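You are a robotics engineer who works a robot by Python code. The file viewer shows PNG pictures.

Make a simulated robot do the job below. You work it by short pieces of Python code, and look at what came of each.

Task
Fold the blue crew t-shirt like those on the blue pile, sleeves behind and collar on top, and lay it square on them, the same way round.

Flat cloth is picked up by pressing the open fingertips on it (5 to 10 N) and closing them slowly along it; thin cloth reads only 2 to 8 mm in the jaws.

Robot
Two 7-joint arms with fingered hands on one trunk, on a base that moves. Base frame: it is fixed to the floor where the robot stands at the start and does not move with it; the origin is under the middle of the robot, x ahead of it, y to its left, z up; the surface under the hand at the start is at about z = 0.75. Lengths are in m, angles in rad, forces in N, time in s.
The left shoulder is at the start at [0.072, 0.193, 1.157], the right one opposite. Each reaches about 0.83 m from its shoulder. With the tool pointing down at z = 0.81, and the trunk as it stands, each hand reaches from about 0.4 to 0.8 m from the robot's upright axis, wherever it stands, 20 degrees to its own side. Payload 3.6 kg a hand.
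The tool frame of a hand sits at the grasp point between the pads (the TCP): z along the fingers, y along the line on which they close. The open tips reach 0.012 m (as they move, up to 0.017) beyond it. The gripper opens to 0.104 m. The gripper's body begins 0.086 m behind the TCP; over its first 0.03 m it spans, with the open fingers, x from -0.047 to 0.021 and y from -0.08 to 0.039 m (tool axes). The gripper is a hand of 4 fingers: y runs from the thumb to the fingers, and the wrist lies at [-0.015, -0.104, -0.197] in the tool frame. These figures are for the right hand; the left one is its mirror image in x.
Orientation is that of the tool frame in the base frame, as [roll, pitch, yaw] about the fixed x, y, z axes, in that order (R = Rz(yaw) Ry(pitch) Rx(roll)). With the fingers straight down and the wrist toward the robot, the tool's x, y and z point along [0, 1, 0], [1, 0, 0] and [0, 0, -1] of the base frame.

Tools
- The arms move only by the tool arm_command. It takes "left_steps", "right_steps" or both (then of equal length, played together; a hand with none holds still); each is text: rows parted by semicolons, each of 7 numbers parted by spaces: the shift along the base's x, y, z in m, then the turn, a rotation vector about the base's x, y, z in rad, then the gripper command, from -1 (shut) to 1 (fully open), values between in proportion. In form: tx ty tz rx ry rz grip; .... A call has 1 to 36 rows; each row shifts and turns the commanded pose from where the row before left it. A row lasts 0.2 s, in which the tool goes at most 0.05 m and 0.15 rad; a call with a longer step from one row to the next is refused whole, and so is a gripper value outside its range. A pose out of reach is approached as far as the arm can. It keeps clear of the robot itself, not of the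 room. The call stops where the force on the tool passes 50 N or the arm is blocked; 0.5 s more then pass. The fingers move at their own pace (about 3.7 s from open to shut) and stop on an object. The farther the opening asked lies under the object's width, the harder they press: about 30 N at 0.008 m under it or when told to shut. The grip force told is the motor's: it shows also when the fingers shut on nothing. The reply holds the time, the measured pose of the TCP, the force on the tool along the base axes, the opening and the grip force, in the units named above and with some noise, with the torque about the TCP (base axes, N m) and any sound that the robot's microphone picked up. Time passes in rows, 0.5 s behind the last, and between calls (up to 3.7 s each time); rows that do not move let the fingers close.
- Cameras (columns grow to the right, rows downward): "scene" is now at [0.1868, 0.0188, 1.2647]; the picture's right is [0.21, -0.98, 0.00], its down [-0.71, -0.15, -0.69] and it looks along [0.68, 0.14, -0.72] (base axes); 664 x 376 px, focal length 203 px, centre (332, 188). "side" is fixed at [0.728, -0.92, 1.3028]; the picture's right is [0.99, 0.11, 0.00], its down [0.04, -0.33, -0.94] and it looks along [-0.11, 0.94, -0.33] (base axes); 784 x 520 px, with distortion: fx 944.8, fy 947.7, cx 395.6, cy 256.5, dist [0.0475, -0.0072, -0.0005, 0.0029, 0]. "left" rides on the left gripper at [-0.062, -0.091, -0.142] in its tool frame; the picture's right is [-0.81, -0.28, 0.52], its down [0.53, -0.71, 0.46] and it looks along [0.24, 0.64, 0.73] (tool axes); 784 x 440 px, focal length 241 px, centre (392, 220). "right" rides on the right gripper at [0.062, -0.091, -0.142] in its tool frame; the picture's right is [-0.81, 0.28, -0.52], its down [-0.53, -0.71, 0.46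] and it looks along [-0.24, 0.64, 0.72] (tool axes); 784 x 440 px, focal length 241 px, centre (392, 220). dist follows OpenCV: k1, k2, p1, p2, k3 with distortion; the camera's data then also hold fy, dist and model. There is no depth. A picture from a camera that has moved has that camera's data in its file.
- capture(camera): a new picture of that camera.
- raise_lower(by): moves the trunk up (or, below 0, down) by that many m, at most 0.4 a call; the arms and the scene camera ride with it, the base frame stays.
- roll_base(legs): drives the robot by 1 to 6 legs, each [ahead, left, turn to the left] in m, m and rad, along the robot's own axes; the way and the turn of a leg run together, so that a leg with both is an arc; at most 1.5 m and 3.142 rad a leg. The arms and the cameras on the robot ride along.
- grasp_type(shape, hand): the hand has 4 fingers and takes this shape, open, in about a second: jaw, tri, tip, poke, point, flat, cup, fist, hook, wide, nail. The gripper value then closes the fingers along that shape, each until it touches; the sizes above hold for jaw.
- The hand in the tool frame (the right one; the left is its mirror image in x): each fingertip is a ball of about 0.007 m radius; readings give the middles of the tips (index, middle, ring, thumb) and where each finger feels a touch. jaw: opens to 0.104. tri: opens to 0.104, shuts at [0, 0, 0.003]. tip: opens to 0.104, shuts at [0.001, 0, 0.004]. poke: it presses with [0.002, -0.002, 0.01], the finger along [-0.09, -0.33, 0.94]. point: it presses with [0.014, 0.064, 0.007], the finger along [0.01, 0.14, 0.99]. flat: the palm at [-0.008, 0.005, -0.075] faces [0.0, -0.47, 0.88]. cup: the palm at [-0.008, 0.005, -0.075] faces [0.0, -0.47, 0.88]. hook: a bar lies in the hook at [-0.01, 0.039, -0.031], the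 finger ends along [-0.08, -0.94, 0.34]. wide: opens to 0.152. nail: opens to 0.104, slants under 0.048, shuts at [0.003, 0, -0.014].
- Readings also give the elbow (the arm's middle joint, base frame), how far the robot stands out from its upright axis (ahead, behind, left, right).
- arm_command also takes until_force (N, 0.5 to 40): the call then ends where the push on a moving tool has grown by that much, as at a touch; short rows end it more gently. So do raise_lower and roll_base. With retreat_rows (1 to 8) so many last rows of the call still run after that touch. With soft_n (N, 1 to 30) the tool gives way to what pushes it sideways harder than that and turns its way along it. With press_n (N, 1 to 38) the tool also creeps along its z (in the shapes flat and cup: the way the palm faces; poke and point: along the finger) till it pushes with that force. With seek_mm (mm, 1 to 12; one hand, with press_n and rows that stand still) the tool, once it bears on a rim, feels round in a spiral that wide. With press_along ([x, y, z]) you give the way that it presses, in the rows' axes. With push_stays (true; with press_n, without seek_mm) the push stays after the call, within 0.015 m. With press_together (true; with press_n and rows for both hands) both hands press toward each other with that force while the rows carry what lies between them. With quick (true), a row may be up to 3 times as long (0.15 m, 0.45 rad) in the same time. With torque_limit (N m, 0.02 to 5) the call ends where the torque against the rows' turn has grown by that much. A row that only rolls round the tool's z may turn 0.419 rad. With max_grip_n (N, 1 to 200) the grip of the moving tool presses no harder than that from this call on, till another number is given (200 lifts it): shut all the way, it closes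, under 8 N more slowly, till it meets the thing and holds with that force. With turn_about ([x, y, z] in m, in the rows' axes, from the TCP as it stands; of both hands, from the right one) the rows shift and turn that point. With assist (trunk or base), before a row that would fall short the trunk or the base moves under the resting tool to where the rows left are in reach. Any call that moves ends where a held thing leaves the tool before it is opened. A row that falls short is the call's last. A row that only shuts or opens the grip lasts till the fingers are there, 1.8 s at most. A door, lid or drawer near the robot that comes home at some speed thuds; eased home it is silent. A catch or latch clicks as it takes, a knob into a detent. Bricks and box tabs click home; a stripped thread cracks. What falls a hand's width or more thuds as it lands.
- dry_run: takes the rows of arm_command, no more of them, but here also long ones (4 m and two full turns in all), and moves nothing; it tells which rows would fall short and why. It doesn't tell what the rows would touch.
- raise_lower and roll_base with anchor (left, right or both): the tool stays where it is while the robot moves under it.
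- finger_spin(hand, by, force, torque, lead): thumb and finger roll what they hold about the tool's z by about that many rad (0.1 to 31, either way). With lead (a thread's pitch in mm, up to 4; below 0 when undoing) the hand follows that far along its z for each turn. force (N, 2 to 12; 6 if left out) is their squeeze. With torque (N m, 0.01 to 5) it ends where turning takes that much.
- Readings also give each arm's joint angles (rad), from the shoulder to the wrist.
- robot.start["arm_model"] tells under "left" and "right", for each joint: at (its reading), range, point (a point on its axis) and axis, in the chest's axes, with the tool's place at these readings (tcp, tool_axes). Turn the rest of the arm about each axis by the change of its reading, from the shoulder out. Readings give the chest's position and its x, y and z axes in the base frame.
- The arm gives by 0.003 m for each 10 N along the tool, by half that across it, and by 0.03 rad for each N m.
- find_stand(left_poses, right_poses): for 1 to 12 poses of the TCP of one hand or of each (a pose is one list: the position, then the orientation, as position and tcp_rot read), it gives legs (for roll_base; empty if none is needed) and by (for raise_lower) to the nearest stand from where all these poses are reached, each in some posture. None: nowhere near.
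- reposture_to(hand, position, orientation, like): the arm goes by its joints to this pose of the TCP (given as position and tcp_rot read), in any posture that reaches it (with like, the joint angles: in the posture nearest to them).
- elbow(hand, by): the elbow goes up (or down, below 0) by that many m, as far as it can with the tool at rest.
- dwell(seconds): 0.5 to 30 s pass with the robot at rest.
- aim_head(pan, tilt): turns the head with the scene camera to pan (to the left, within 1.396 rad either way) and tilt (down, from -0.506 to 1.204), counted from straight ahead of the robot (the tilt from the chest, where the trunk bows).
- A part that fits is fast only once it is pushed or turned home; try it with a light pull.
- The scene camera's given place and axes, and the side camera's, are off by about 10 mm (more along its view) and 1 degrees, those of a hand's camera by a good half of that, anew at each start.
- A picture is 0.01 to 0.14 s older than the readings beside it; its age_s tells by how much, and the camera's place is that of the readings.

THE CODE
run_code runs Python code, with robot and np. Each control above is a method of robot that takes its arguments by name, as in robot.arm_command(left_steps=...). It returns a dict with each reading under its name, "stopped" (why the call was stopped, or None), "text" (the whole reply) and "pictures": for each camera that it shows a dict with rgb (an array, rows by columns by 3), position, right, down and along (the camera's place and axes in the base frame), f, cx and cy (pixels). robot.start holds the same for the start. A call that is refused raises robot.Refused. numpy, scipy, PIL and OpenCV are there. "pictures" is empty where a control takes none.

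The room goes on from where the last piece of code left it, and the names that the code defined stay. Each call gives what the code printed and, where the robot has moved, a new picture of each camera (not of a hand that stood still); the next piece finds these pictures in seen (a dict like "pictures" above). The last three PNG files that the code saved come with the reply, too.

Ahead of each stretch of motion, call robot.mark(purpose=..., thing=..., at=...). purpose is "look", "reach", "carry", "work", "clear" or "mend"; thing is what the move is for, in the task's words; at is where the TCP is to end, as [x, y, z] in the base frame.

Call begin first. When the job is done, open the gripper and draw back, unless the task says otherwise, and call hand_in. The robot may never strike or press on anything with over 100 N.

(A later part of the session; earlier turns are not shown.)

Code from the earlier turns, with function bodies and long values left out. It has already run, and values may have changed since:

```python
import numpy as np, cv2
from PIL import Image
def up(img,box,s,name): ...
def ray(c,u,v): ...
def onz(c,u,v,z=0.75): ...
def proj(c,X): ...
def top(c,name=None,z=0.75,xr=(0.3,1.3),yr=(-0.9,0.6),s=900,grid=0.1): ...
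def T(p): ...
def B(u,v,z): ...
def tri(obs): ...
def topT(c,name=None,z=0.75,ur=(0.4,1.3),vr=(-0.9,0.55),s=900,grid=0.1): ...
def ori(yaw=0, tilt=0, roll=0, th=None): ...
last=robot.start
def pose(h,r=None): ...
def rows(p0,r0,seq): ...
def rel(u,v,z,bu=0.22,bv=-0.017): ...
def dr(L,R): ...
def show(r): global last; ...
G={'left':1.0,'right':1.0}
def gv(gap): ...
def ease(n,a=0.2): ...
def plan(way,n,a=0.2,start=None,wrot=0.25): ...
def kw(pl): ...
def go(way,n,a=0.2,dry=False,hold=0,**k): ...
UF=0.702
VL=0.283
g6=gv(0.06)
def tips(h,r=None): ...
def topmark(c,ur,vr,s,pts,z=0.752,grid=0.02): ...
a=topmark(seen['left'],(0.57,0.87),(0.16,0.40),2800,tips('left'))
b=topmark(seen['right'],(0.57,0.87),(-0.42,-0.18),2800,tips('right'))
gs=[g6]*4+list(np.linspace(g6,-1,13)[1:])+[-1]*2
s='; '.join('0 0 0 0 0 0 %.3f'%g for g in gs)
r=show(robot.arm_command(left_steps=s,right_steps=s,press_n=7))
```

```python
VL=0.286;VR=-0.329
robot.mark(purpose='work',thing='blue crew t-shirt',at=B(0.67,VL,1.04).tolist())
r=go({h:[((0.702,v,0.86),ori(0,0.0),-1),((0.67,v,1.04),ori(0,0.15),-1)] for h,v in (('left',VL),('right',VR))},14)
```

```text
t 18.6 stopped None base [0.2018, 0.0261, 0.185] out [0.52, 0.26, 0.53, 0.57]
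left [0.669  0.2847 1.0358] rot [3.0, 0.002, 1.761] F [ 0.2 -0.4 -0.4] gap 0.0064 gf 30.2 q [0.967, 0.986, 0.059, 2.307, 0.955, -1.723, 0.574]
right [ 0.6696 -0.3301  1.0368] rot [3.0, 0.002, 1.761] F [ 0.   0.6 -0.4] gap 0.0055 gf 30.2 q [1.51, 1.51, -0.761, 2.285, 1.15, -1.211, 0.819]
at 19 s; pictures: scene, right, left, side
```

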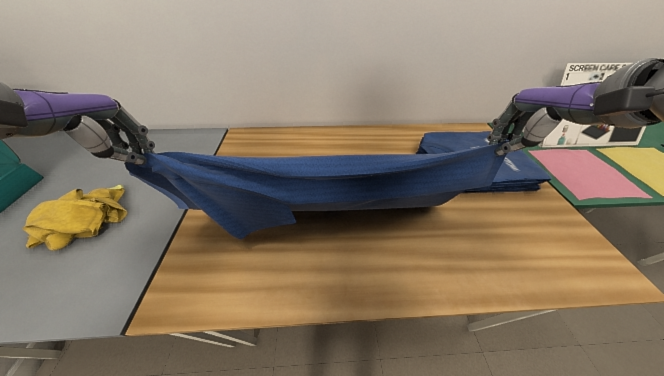

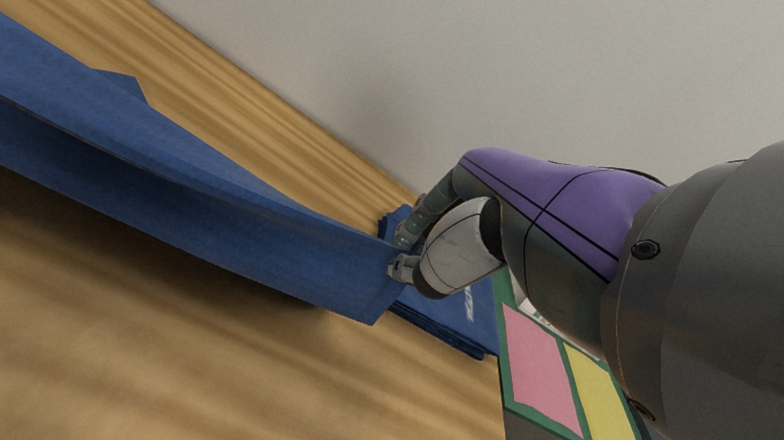

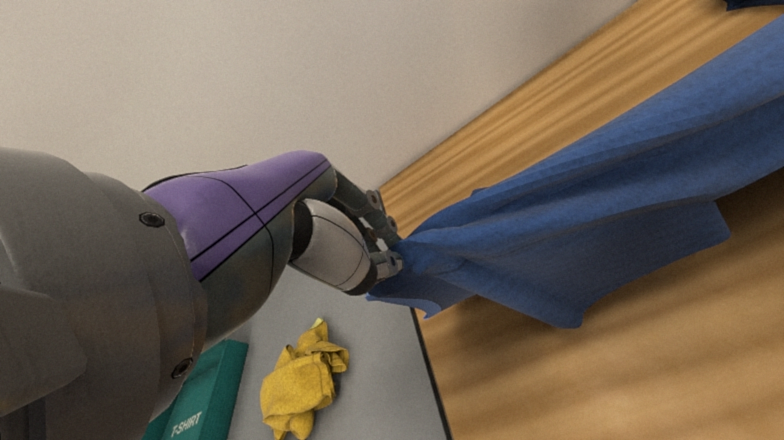

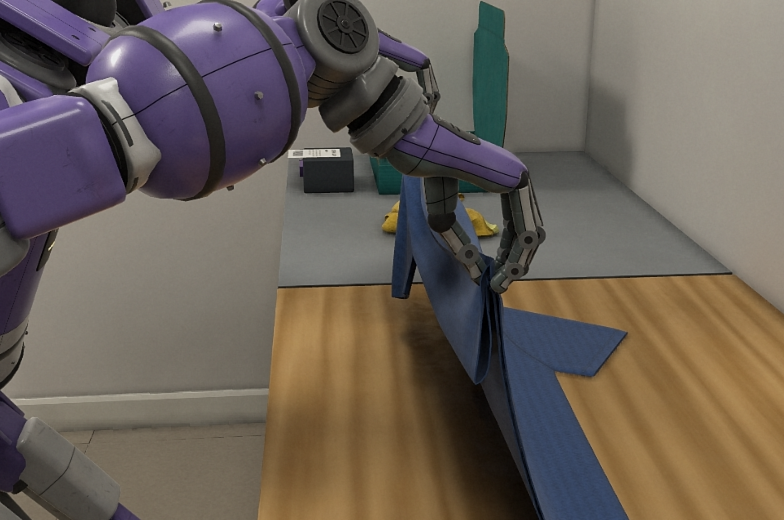

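```python
up(seen['side']['rgb'],(360,150,660,520),3,'a.png')
up(seen['scene']['rgb'],(100,110,540,270),3.3,'b.png')
print(last['text'])
```

```text
time_s: 18.6
left_position: [0.6028, 0.4065, 1.0358]
left_tcp_rot: [3.0, 0.002, 1.761]
left_contact_force: [0.3, -0.4, -0.4]
left_wrist_torque: [-0.02, 0.03, -0.01]
left_finger_gap: 0.0064
left_finger_force: 30.2
left_shape: jaw
left_fingertips: [[-0.01, 0.013, 0.0036], [0.0098, 0.0125, 0.0042], [0.0274, 0.0054, -0.0005], [-0.0035, -0.0024, 0.0]]
left_joint angles: [0.967, 0.986, 0.059, 2.307, 0.955, -1.723, 0.574]
left_elbow: [0.288, 0.5, 1.018]
right_position: [0.7201, -0.197, 1.0368]
right_tcp_rot: [3.0, 0.002, 1.761]
right_contact_force: [-0.1, 0.6, -0.4]
right_wrist_torque: [0.0, 0.0, 0.0]
right_finger_gap: 0.0055
right_finger_force: 30.2
right_shape: jaw
right_fingertips: [[0.0055, 0.0091, 0.0033], [-0.0116, 0.01, 0.0027], [-0.0262, 0.0061, 0.0013], [0.0008, -0.0048, 0.001]]
right_joint angles: [1.51, 1.51, -0.761, 2.285, 1.15, -1.211, 0.819]
right_elbow: [0.41, -0.451, 1.155]
left joints allow a turn about the tool's z of: [3.665, -0.698]
right joints allow a turn about the tool's z of: [2.094, -3.665]
trunk travel left (down, up): [-0.391, 0.145]
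robot x, y, heading: [0.2018, 0.0261, 0.185]
stands out: [0.52, 0.26, 0.53, 0.57]
chest position: [0.2551, 0.0318, 1.1673]
chest axes: [[0.8597, 0.1637, -0.4839], [-0.187, 0.9824, 0.0], [0.4754, 0.0905, 0.8751]]
head pan, tilt: [-0.049, 0.848]
at 19 s; pictures: a.png, b.png
```

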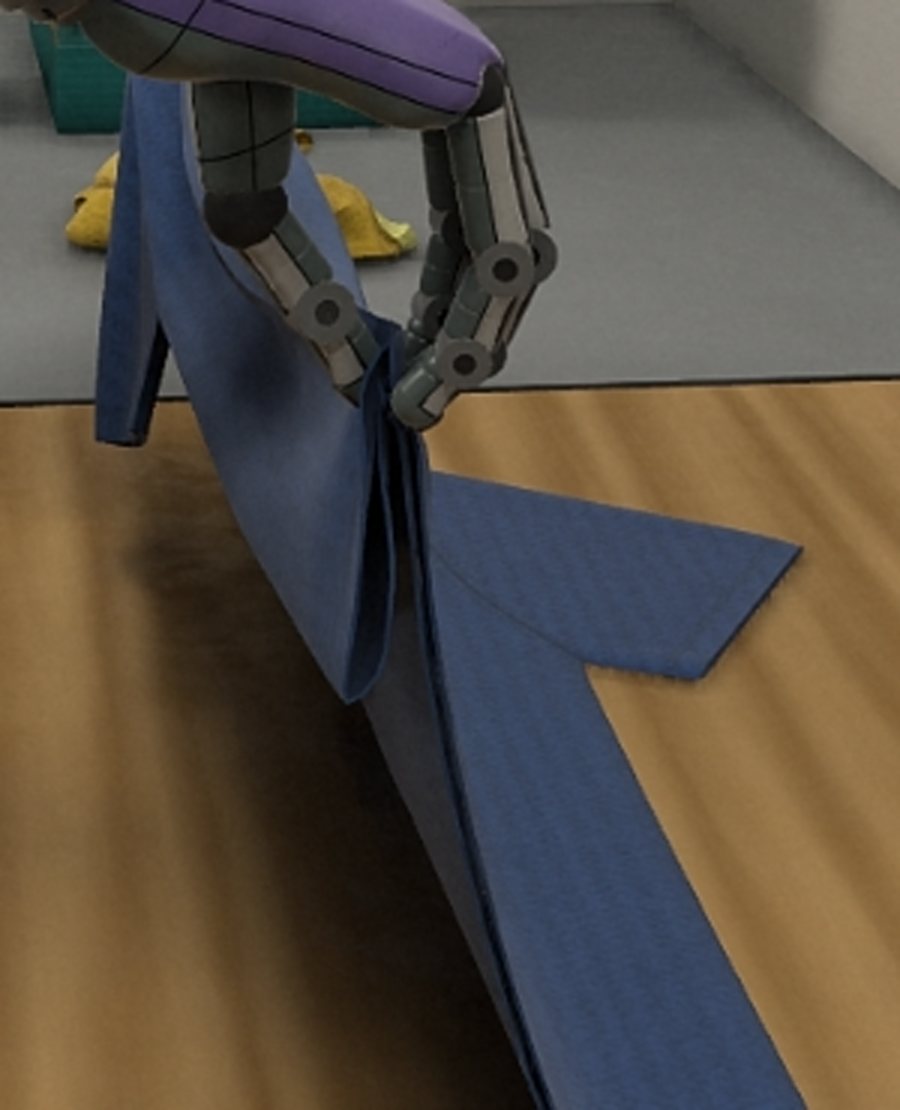

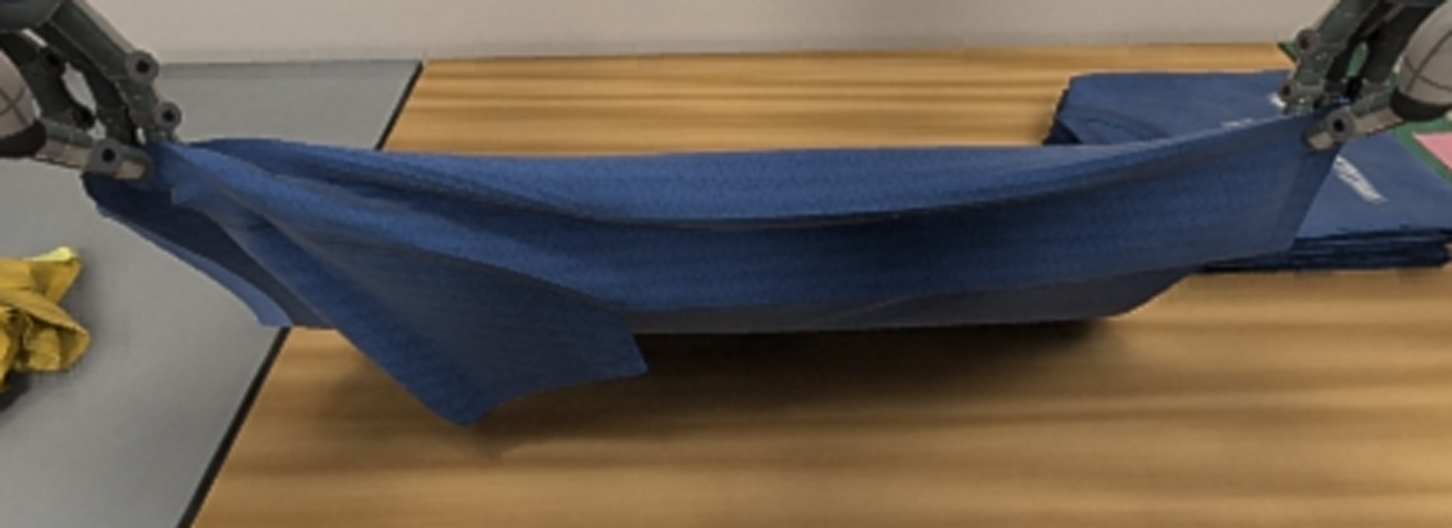

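```python
VL=0.290;VR=-0.333
robot.mark(purpose='work',thing='blue crew t-shirt',at=B(0.58,VL,1.285).tolist())
r=go({h:[((0.58,v,1.285),ori(0,0.45),-1)] for h,v in (('left',VL),('right',VR))},14,a=0.3)
```

```text
t 22.3 stopped None base [0.2018, 0.0261, 0.185] out [0.41, 0.26, 0.57, 0.57]
left [0.5802 0.2903 1.2847] rot [2.695, -0.005, 1.765] F [-0.1 -0.5 -0.8] gap 0.0064 gf 30.0 q [2.1, 1.319, -0.354, 2.234, 1.487, -1.836, 0.754]
right [ 0.5792 -0.3323  1.2846] rot [2.691, 0.003, 1.761] F [ 0.2  1.  -0.6] gap 0.0055 gf 30.0 q [2.105, 1.372, -0.386, 2.222, 1.508, -1.775, 0.728]
at 22 s; pictures: scene, right, left, side
```

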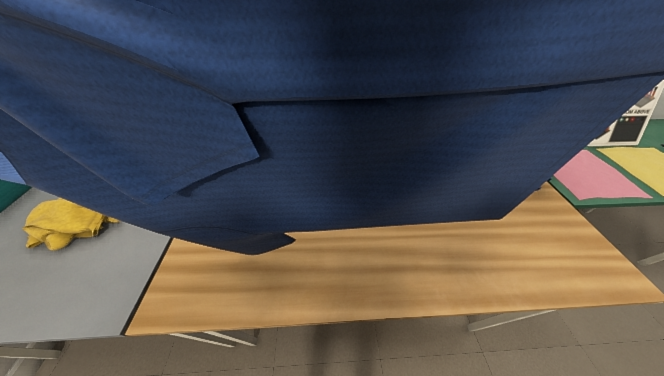

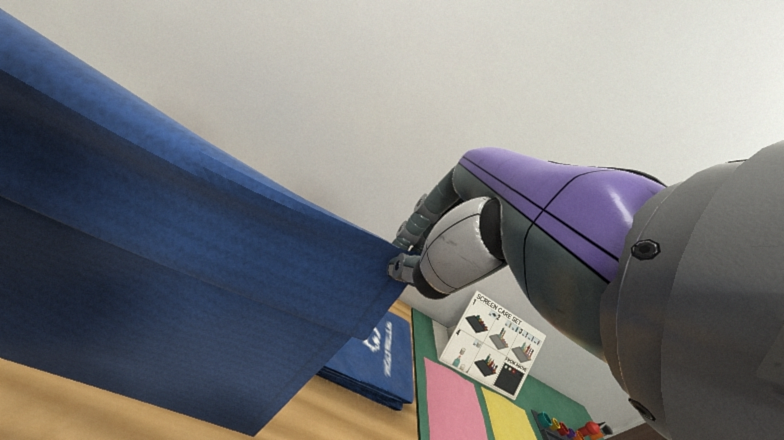

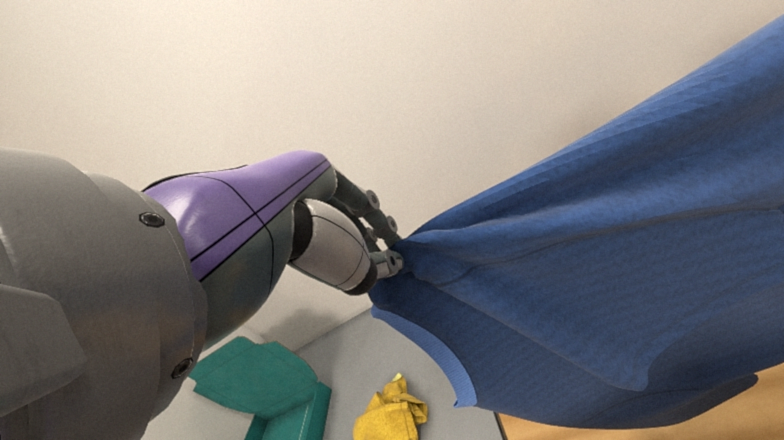

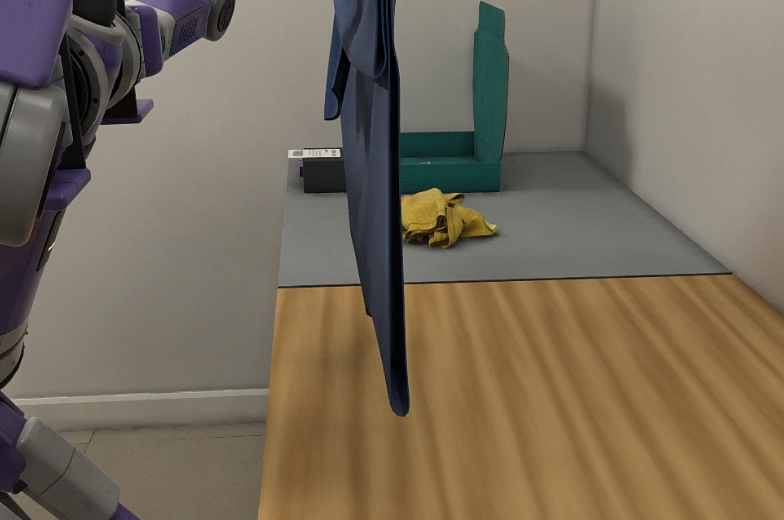

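```python
S_,R_,L_,D_=seen['scene'],seen['right'],seen['left'],seen['side']
def onplane(c,u,v,ax,val):
    d=T(ray(c,u,v));p=T(c['position']);return p+(val-p[ax])/d[ax]*d
for k,o in {'far hem':[(D_,402,415),(S_,502,219),(R_,254,436)],'near hem':[(D_,378,78),(R_,360,340)],'far sleeve tip':[(D_,368,316),(S_,254,255)],'near sleeve tip':[(D_,330,120),(S_,143,204),(L_,645,390)],'far armpit':[(S_,284,233),(S_,284,233.01)]}.items():
    if k=='far armpit': print(k,onplane(S_,284,233,0,0.59));continue
    X,e=tri(o); print(k,T(X).round(3),e)
print('near armpit',onplane(S_,232,104,0,0.565), 'mid near edge',onplane(S_,400,97,0,0.57),'mid far edge',onplane(S_,400,225,0,0.585))
```

```text
far hem [ 0.593 -0.359  0.928] [array([-6.9,  1.5]), array([-3.5, -3.5]), array([1.5, 2.3])]
near hem [ 0.58  -0.356  1.2  ] [array([-0.9,  0.7]), array([ 0.4, -0.9])]
far sleeve tip [0.594 0.15  0.803] [array([-0.8,  0.4]), array([-0.1, -0.5])]
near sleeve tip [0.547 0.186 1.07 ] [array([-2.2, -2.6]), array([ 8. , -2.8]), array([-2.6,  6.2])]
far armpit [0.59       0.06218137 0.90324841]
near armpit [0.565      0.05672208 1.17657386] mid near edge [ 0.57       -0.09378993  1.17691044] mid far edge [ 0.585      -0.16272501  0.92223137]
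at 22 s; pictures: none, as the robot has not moved
```

```python
robot.mark(purpose='work',thing='blue crew t-shirt',at=B(0.875,VL,1.01).tolist())
r=go({h:[((0.60,v,1.24),ori(0,0.45),-1),((0.745,v,1.125),ori(0,0.45),-1),((0.875,v,1.01),ori(0,0.45),-1)] for h,v in (('left',VL),('right',VR))},20,a=0.2)
```

```text
t 27.1 stopped None base [0.2018, 0.0261, 0.185] out [0.71, 0.26, 0.52, 0.52]
left [0.875  0.2893 1.0101] rot [2.691, 0.002, 1.759] F [ 0.2 -0.9 -0.6] gap 0.0064 gf 29.9 q [1.464, 0.988, -0.777, 1.698, 0.67, -0.923, 0.658]
right [ 0.8753 -0.3335  1.0097] rot [2.693, 0.003, 1.761] F [-0.   0.9 -0.3] gap 0.0055 gf 29.8 q [1.524, 1.019, -0.862, 1.679, 0.696, -0.885, 0.677]
at 27 s; pictures: scene, right, left, side
```

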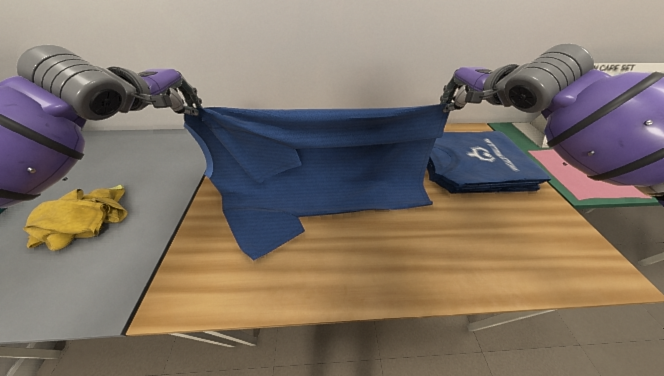

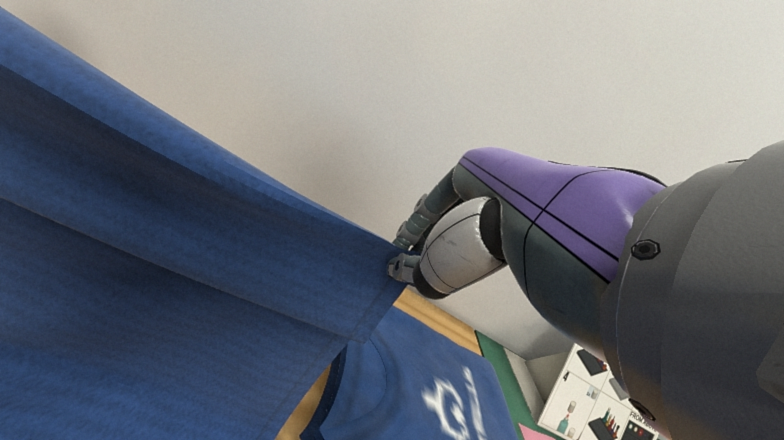

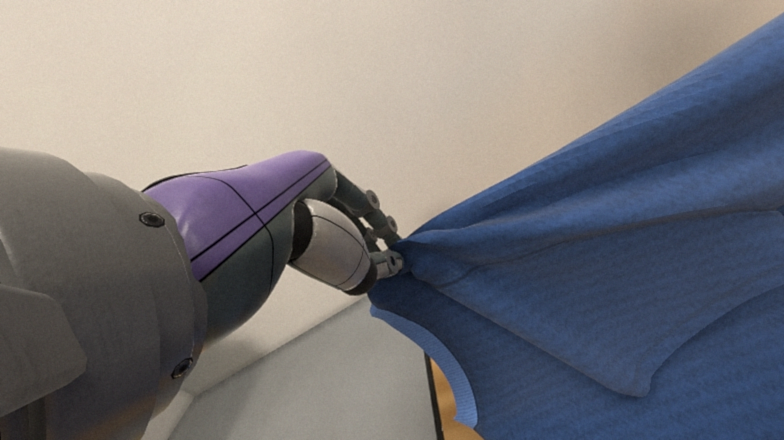

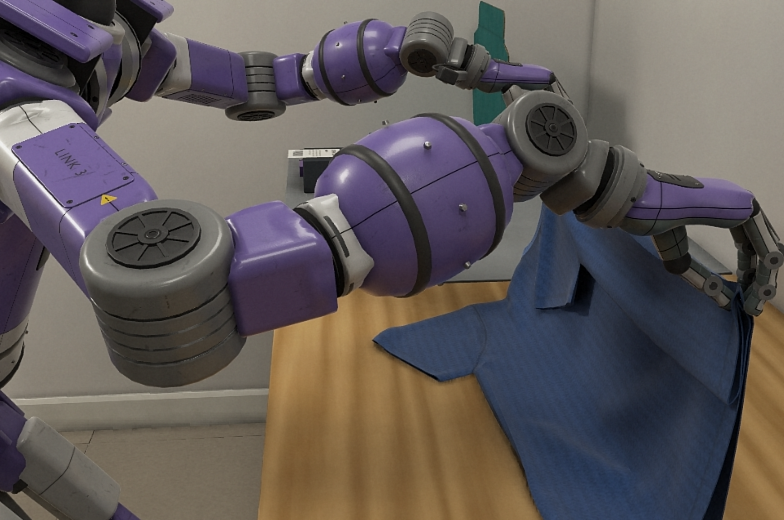

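```python
a=topT(seen['scene'],None,z=0.755,ur=(0.5,1.0),vr=(-0.45,0.45),s=1400,grid=0.05)
b=topT(seen['side'],None,z=0.755,ur=(0.5,1.0),vr=(-0.45,0.45),s=1400,grid=0.05)
Image.fromarray(np.vstack([a,b])).save('a.png')
up(seen['scene']['rgb'],(160,80,480,280),4,'b.png')
```

```text
at 27 s; pictures: a.png, b.png
```

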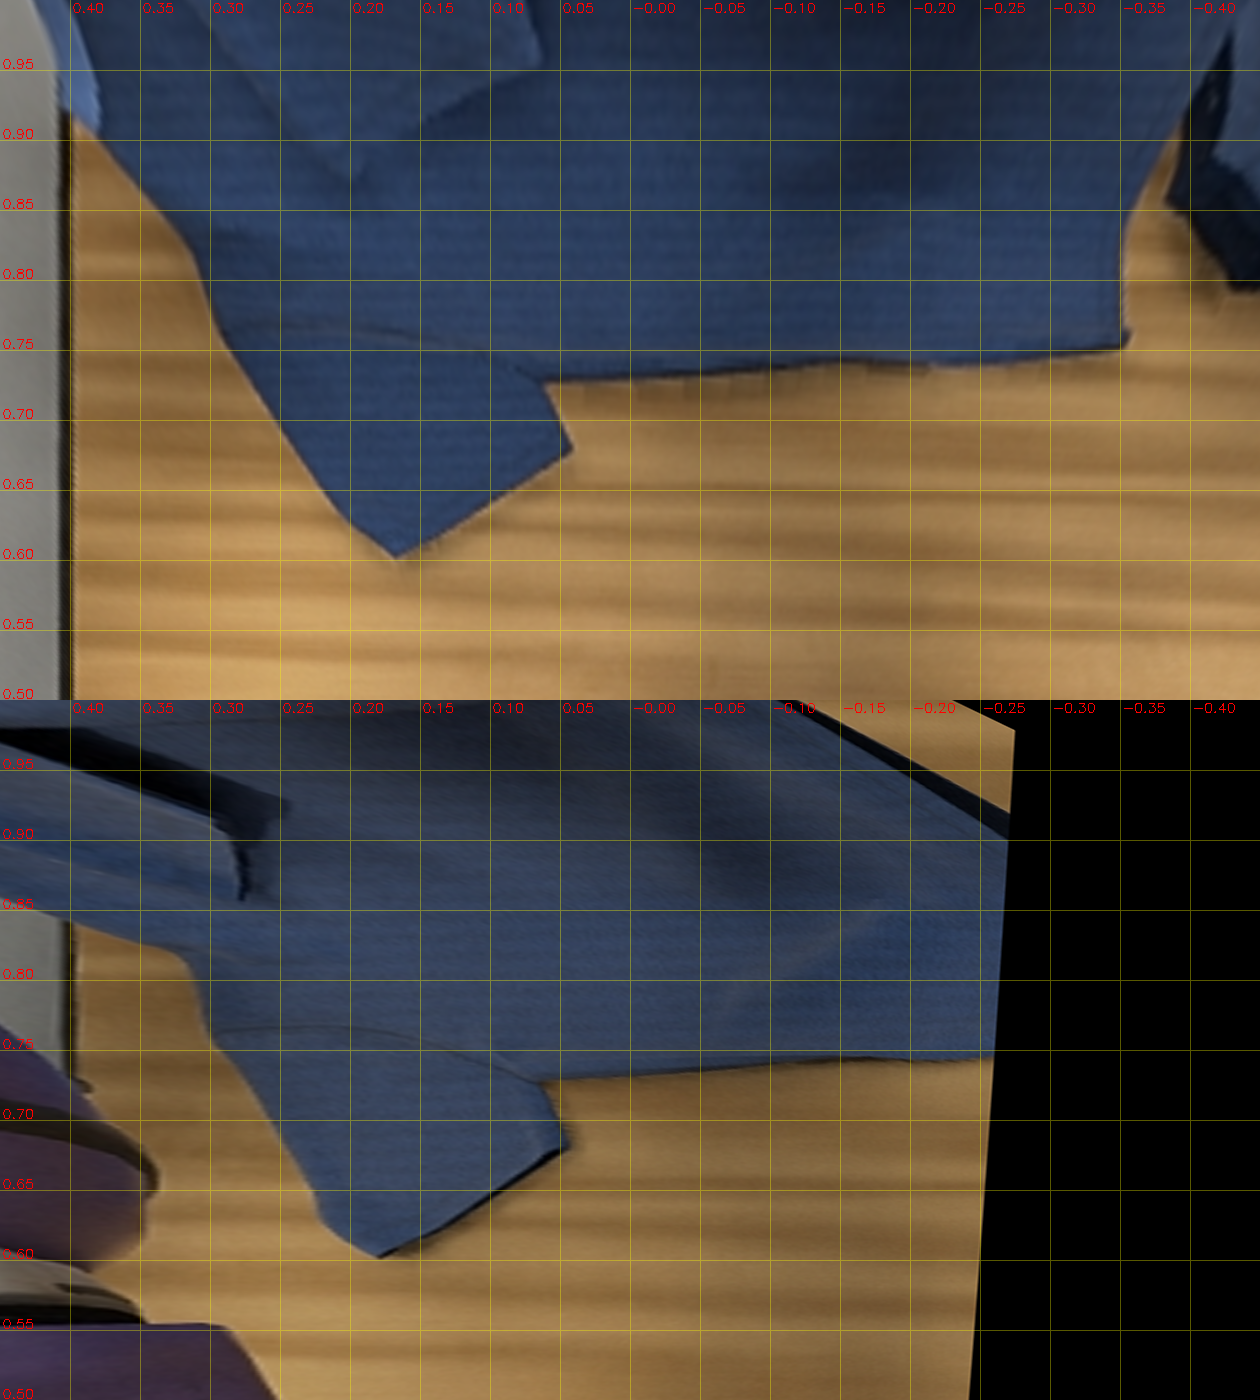

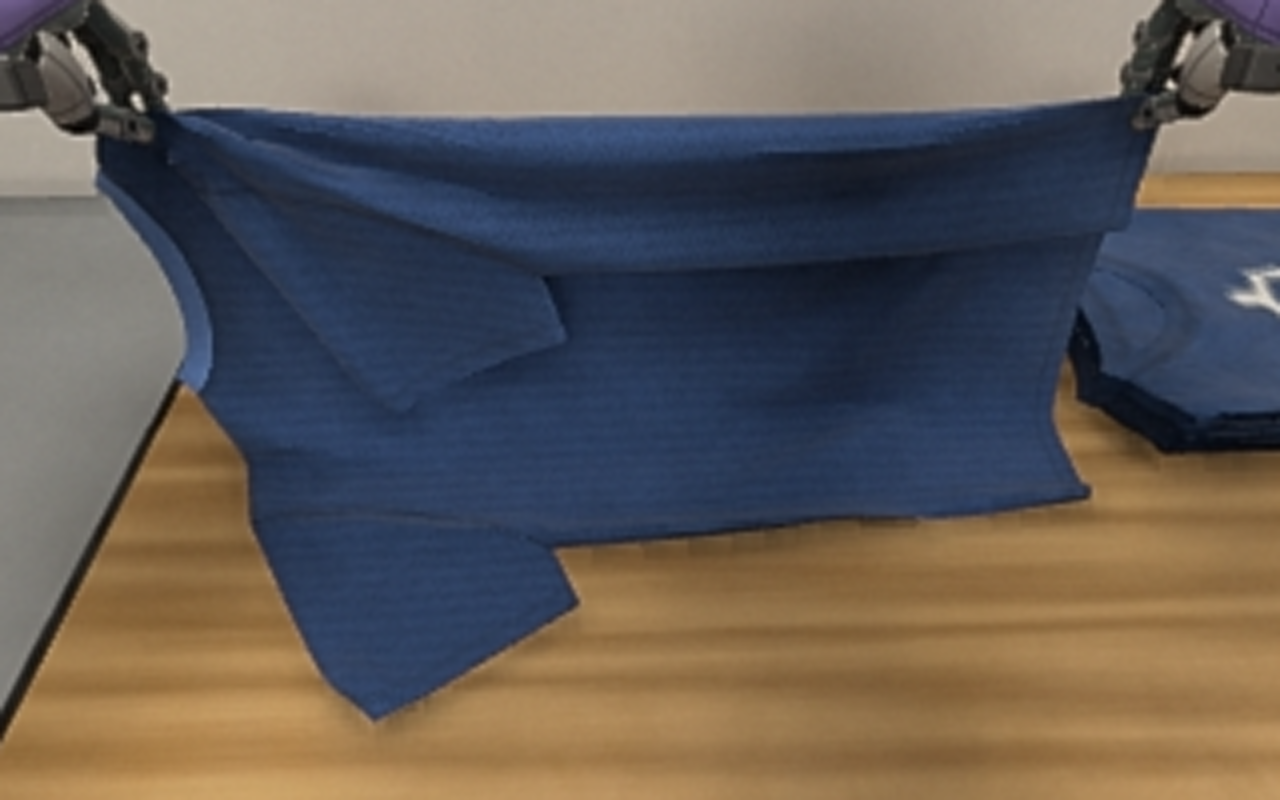

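```python
robot.mark(purpose='work',thing='blue crew t-shirt',at=B(0.70,VL,0.87).tolist())
r=go({h:[((0.86+d*0.5,v,0.985),ori(0,0.45),-1),((0.785+d,v,0.928),ori(0,0.45),-1),((0.71+d,v,0.872),ori(0,0.45),-1)] for h,v,d in (('left',VL,-0.008),('right',VR,0.008))},14,a=0.2)
up(seen['scene']['rgb'],(140,100,500,300),4,'b.png')
```

```text
t 30.8 stopped None base [0.2018, 0.0261, 0.185] out [0.55, 0.26, 0.57, 0.57]
left [0.7015 0.2901 0.872 ] rot [2.689, 0.002, 1.759] F [-0.1 -0.9 -0.1] gap 0.0064 gf 29.9 q [0.71, 1.419, -0.705, 2.224, -0.049, -0.747, 1.494]
right [ 0.7181 -0.3323  0.8722] rot [2.691, -0.008, 1.763] F [-0.   0.8 -0.1] gap 0.0055 gf 30.3 q [0.843, 1.391, -0.798, 2.157, 0.012, -0.709, 1.442]
at 31 s; pictures: scene, right, left, side, b.png
```

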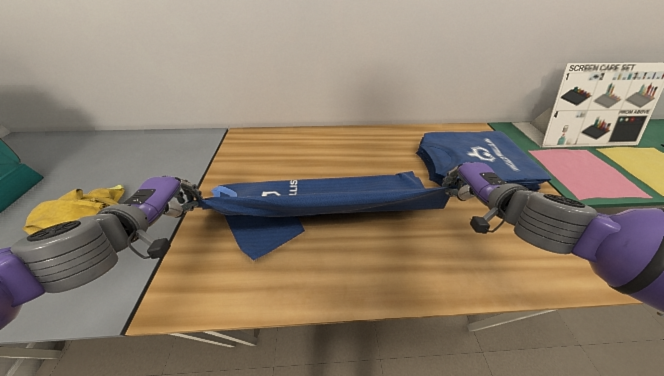

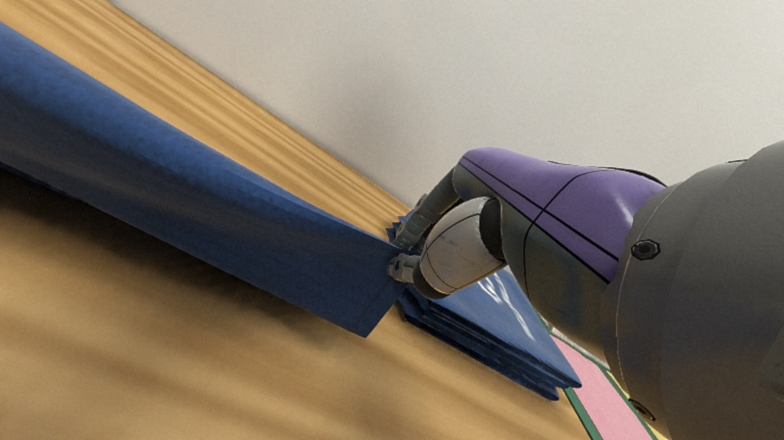

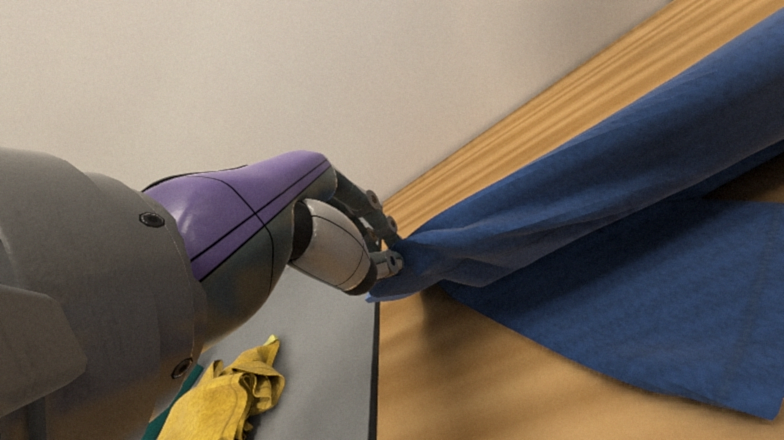

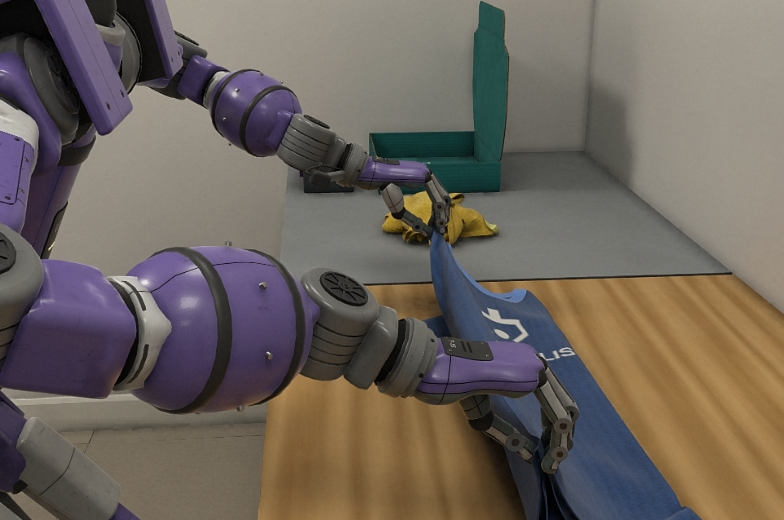

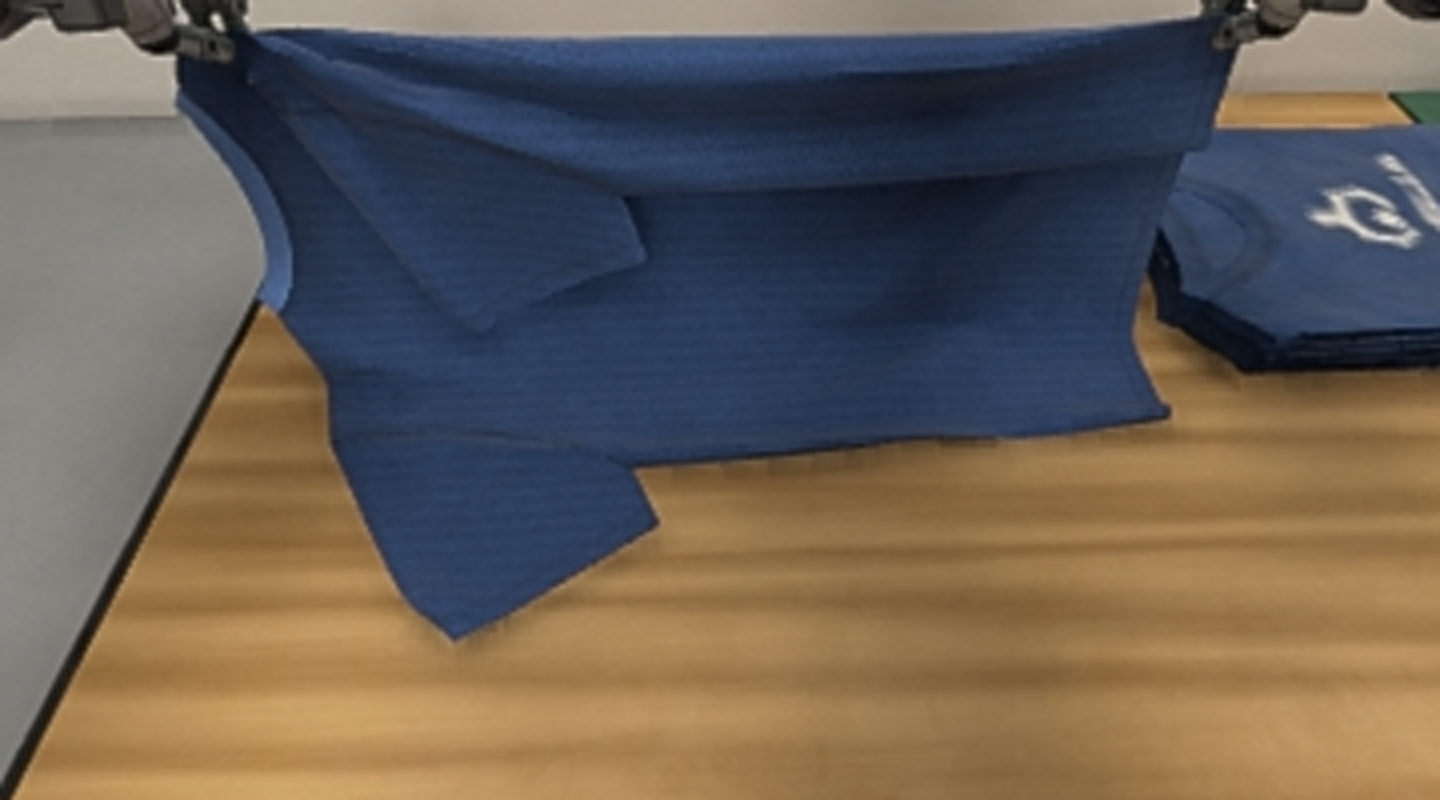

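```python
robot.mark(purpose='work',thing='blue crew t-shirt',at=B(0.59,VL,0.78).tolist())
r=go({h:[((0.675+d,v,0.838),ori(0,0.45),-1),((0.635+d,v,0.805),ori(0,0.45),-1),((0.595+d,v,0.782),ori(0,0.45),-1)] for h,v,d in (('left',VL,-0.008),('right',VR,0.008))},12,a=0.2)
print(r['left_elbow'],r['right_elbow'])
pc=r['pictures']
topT(pc['scene'],'a.png',z=0.762,ur=(0.45,1.0),vr=(-0.45,0.45),s=1500,grid=0.05);
```

```text
t 34.0 stopped None base [0.2018, 0.0261, 0.185] out [0.44, 0.26, 0.57, 0.57]
left [0.5876 0.2908 0.7816] rot [2.688, -0.006, 1.766] F [ 0.5 -1.   0.6] gap 0.0064 gf 29.7 q [0.298, 1.477, -0.838, 2.272, -0.764, -0.902, 2.035]
right [ 0.6034 -0.3334  0.7816] rot [2.691, 0.002, 1.762] F [0.3 1.  0. ] gap 0.0055 gf 30.1 q [0.414, 1.475, -0.895, 2.227, -0.723, -0.84, 2.03]
[0.187, 0.529, 1.104] [0.379, -0.455, 1.103]
Traceback (most recent call last):
  File "code21", line 6, in <module>
    topT(pc['scene'],'a.png',z=0.762,ur=(0.45,1.0),vr=(-0.45,0.45),s=1500,grid=0.05);
         ~~^^^^^^^^^
KeyError: 'scene'
at 34 s; pictures: scene, right, left, side
```

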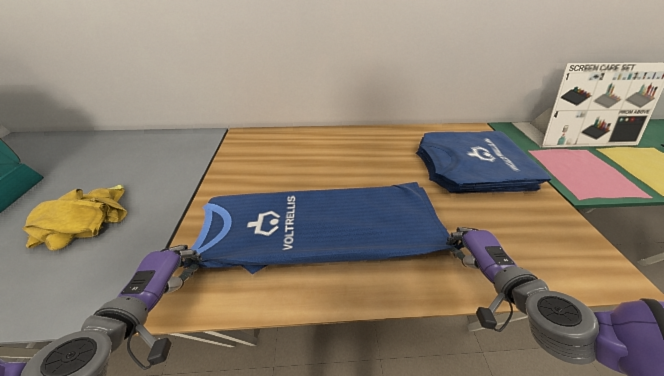

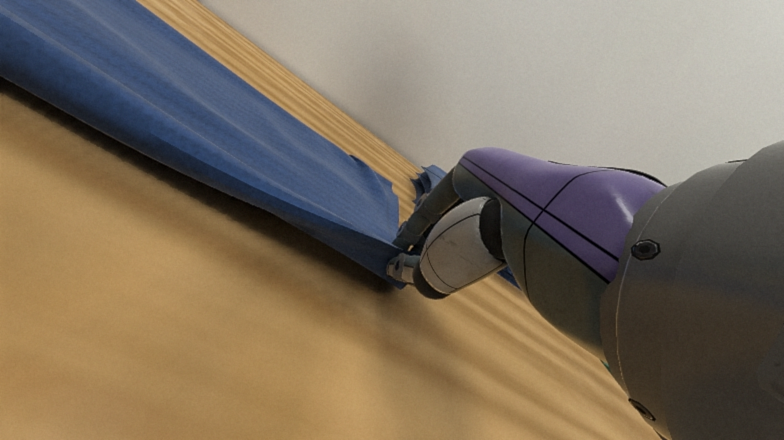

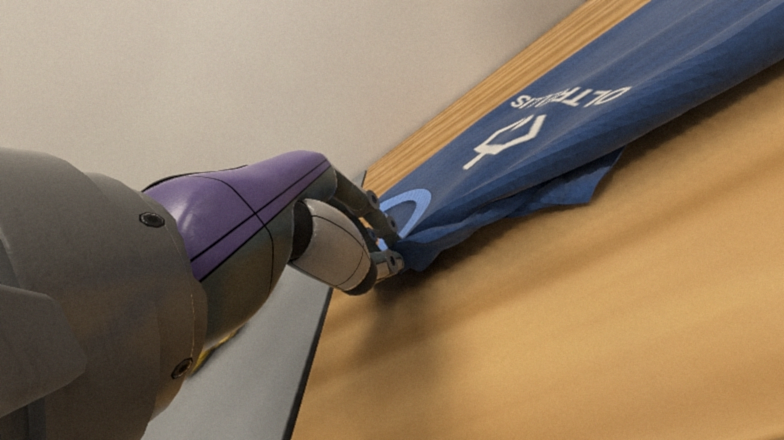

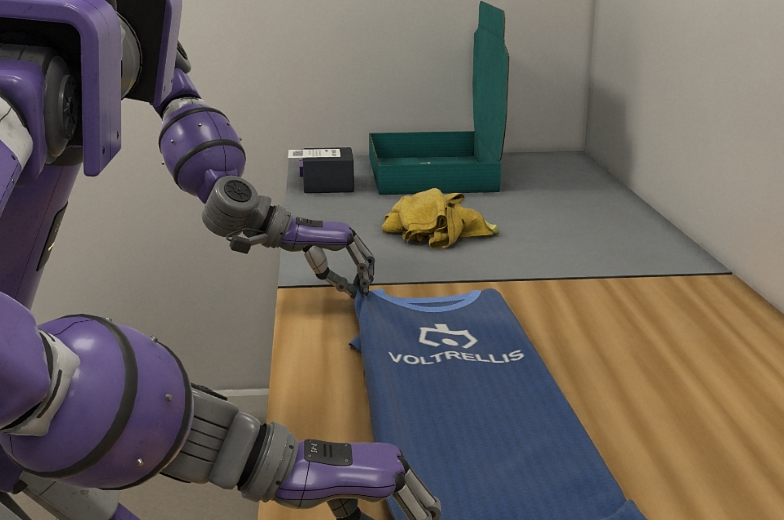

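```python
a=topT(seen['scene'],None,z=0.762,ur=(0.48,0.95),vr=(-0.45,0.45),s=1500,grid=0.05)
b=topT(seen['side'],None,z=0.762,ur=(0.48,0.95),vr=(-0.45,0.45),s=1500,grid=0.05)
Image.fromarray(np.vstack([a,b])).save('a.png')
up(seen['left']['rgb'],(350,80,700,320),4,'b.png')
up(seen['right']['rgb'],(150,100,470,320),4,'c.png')
```

```text
at 34 s; pictures: a.png, b.png, c.png
```

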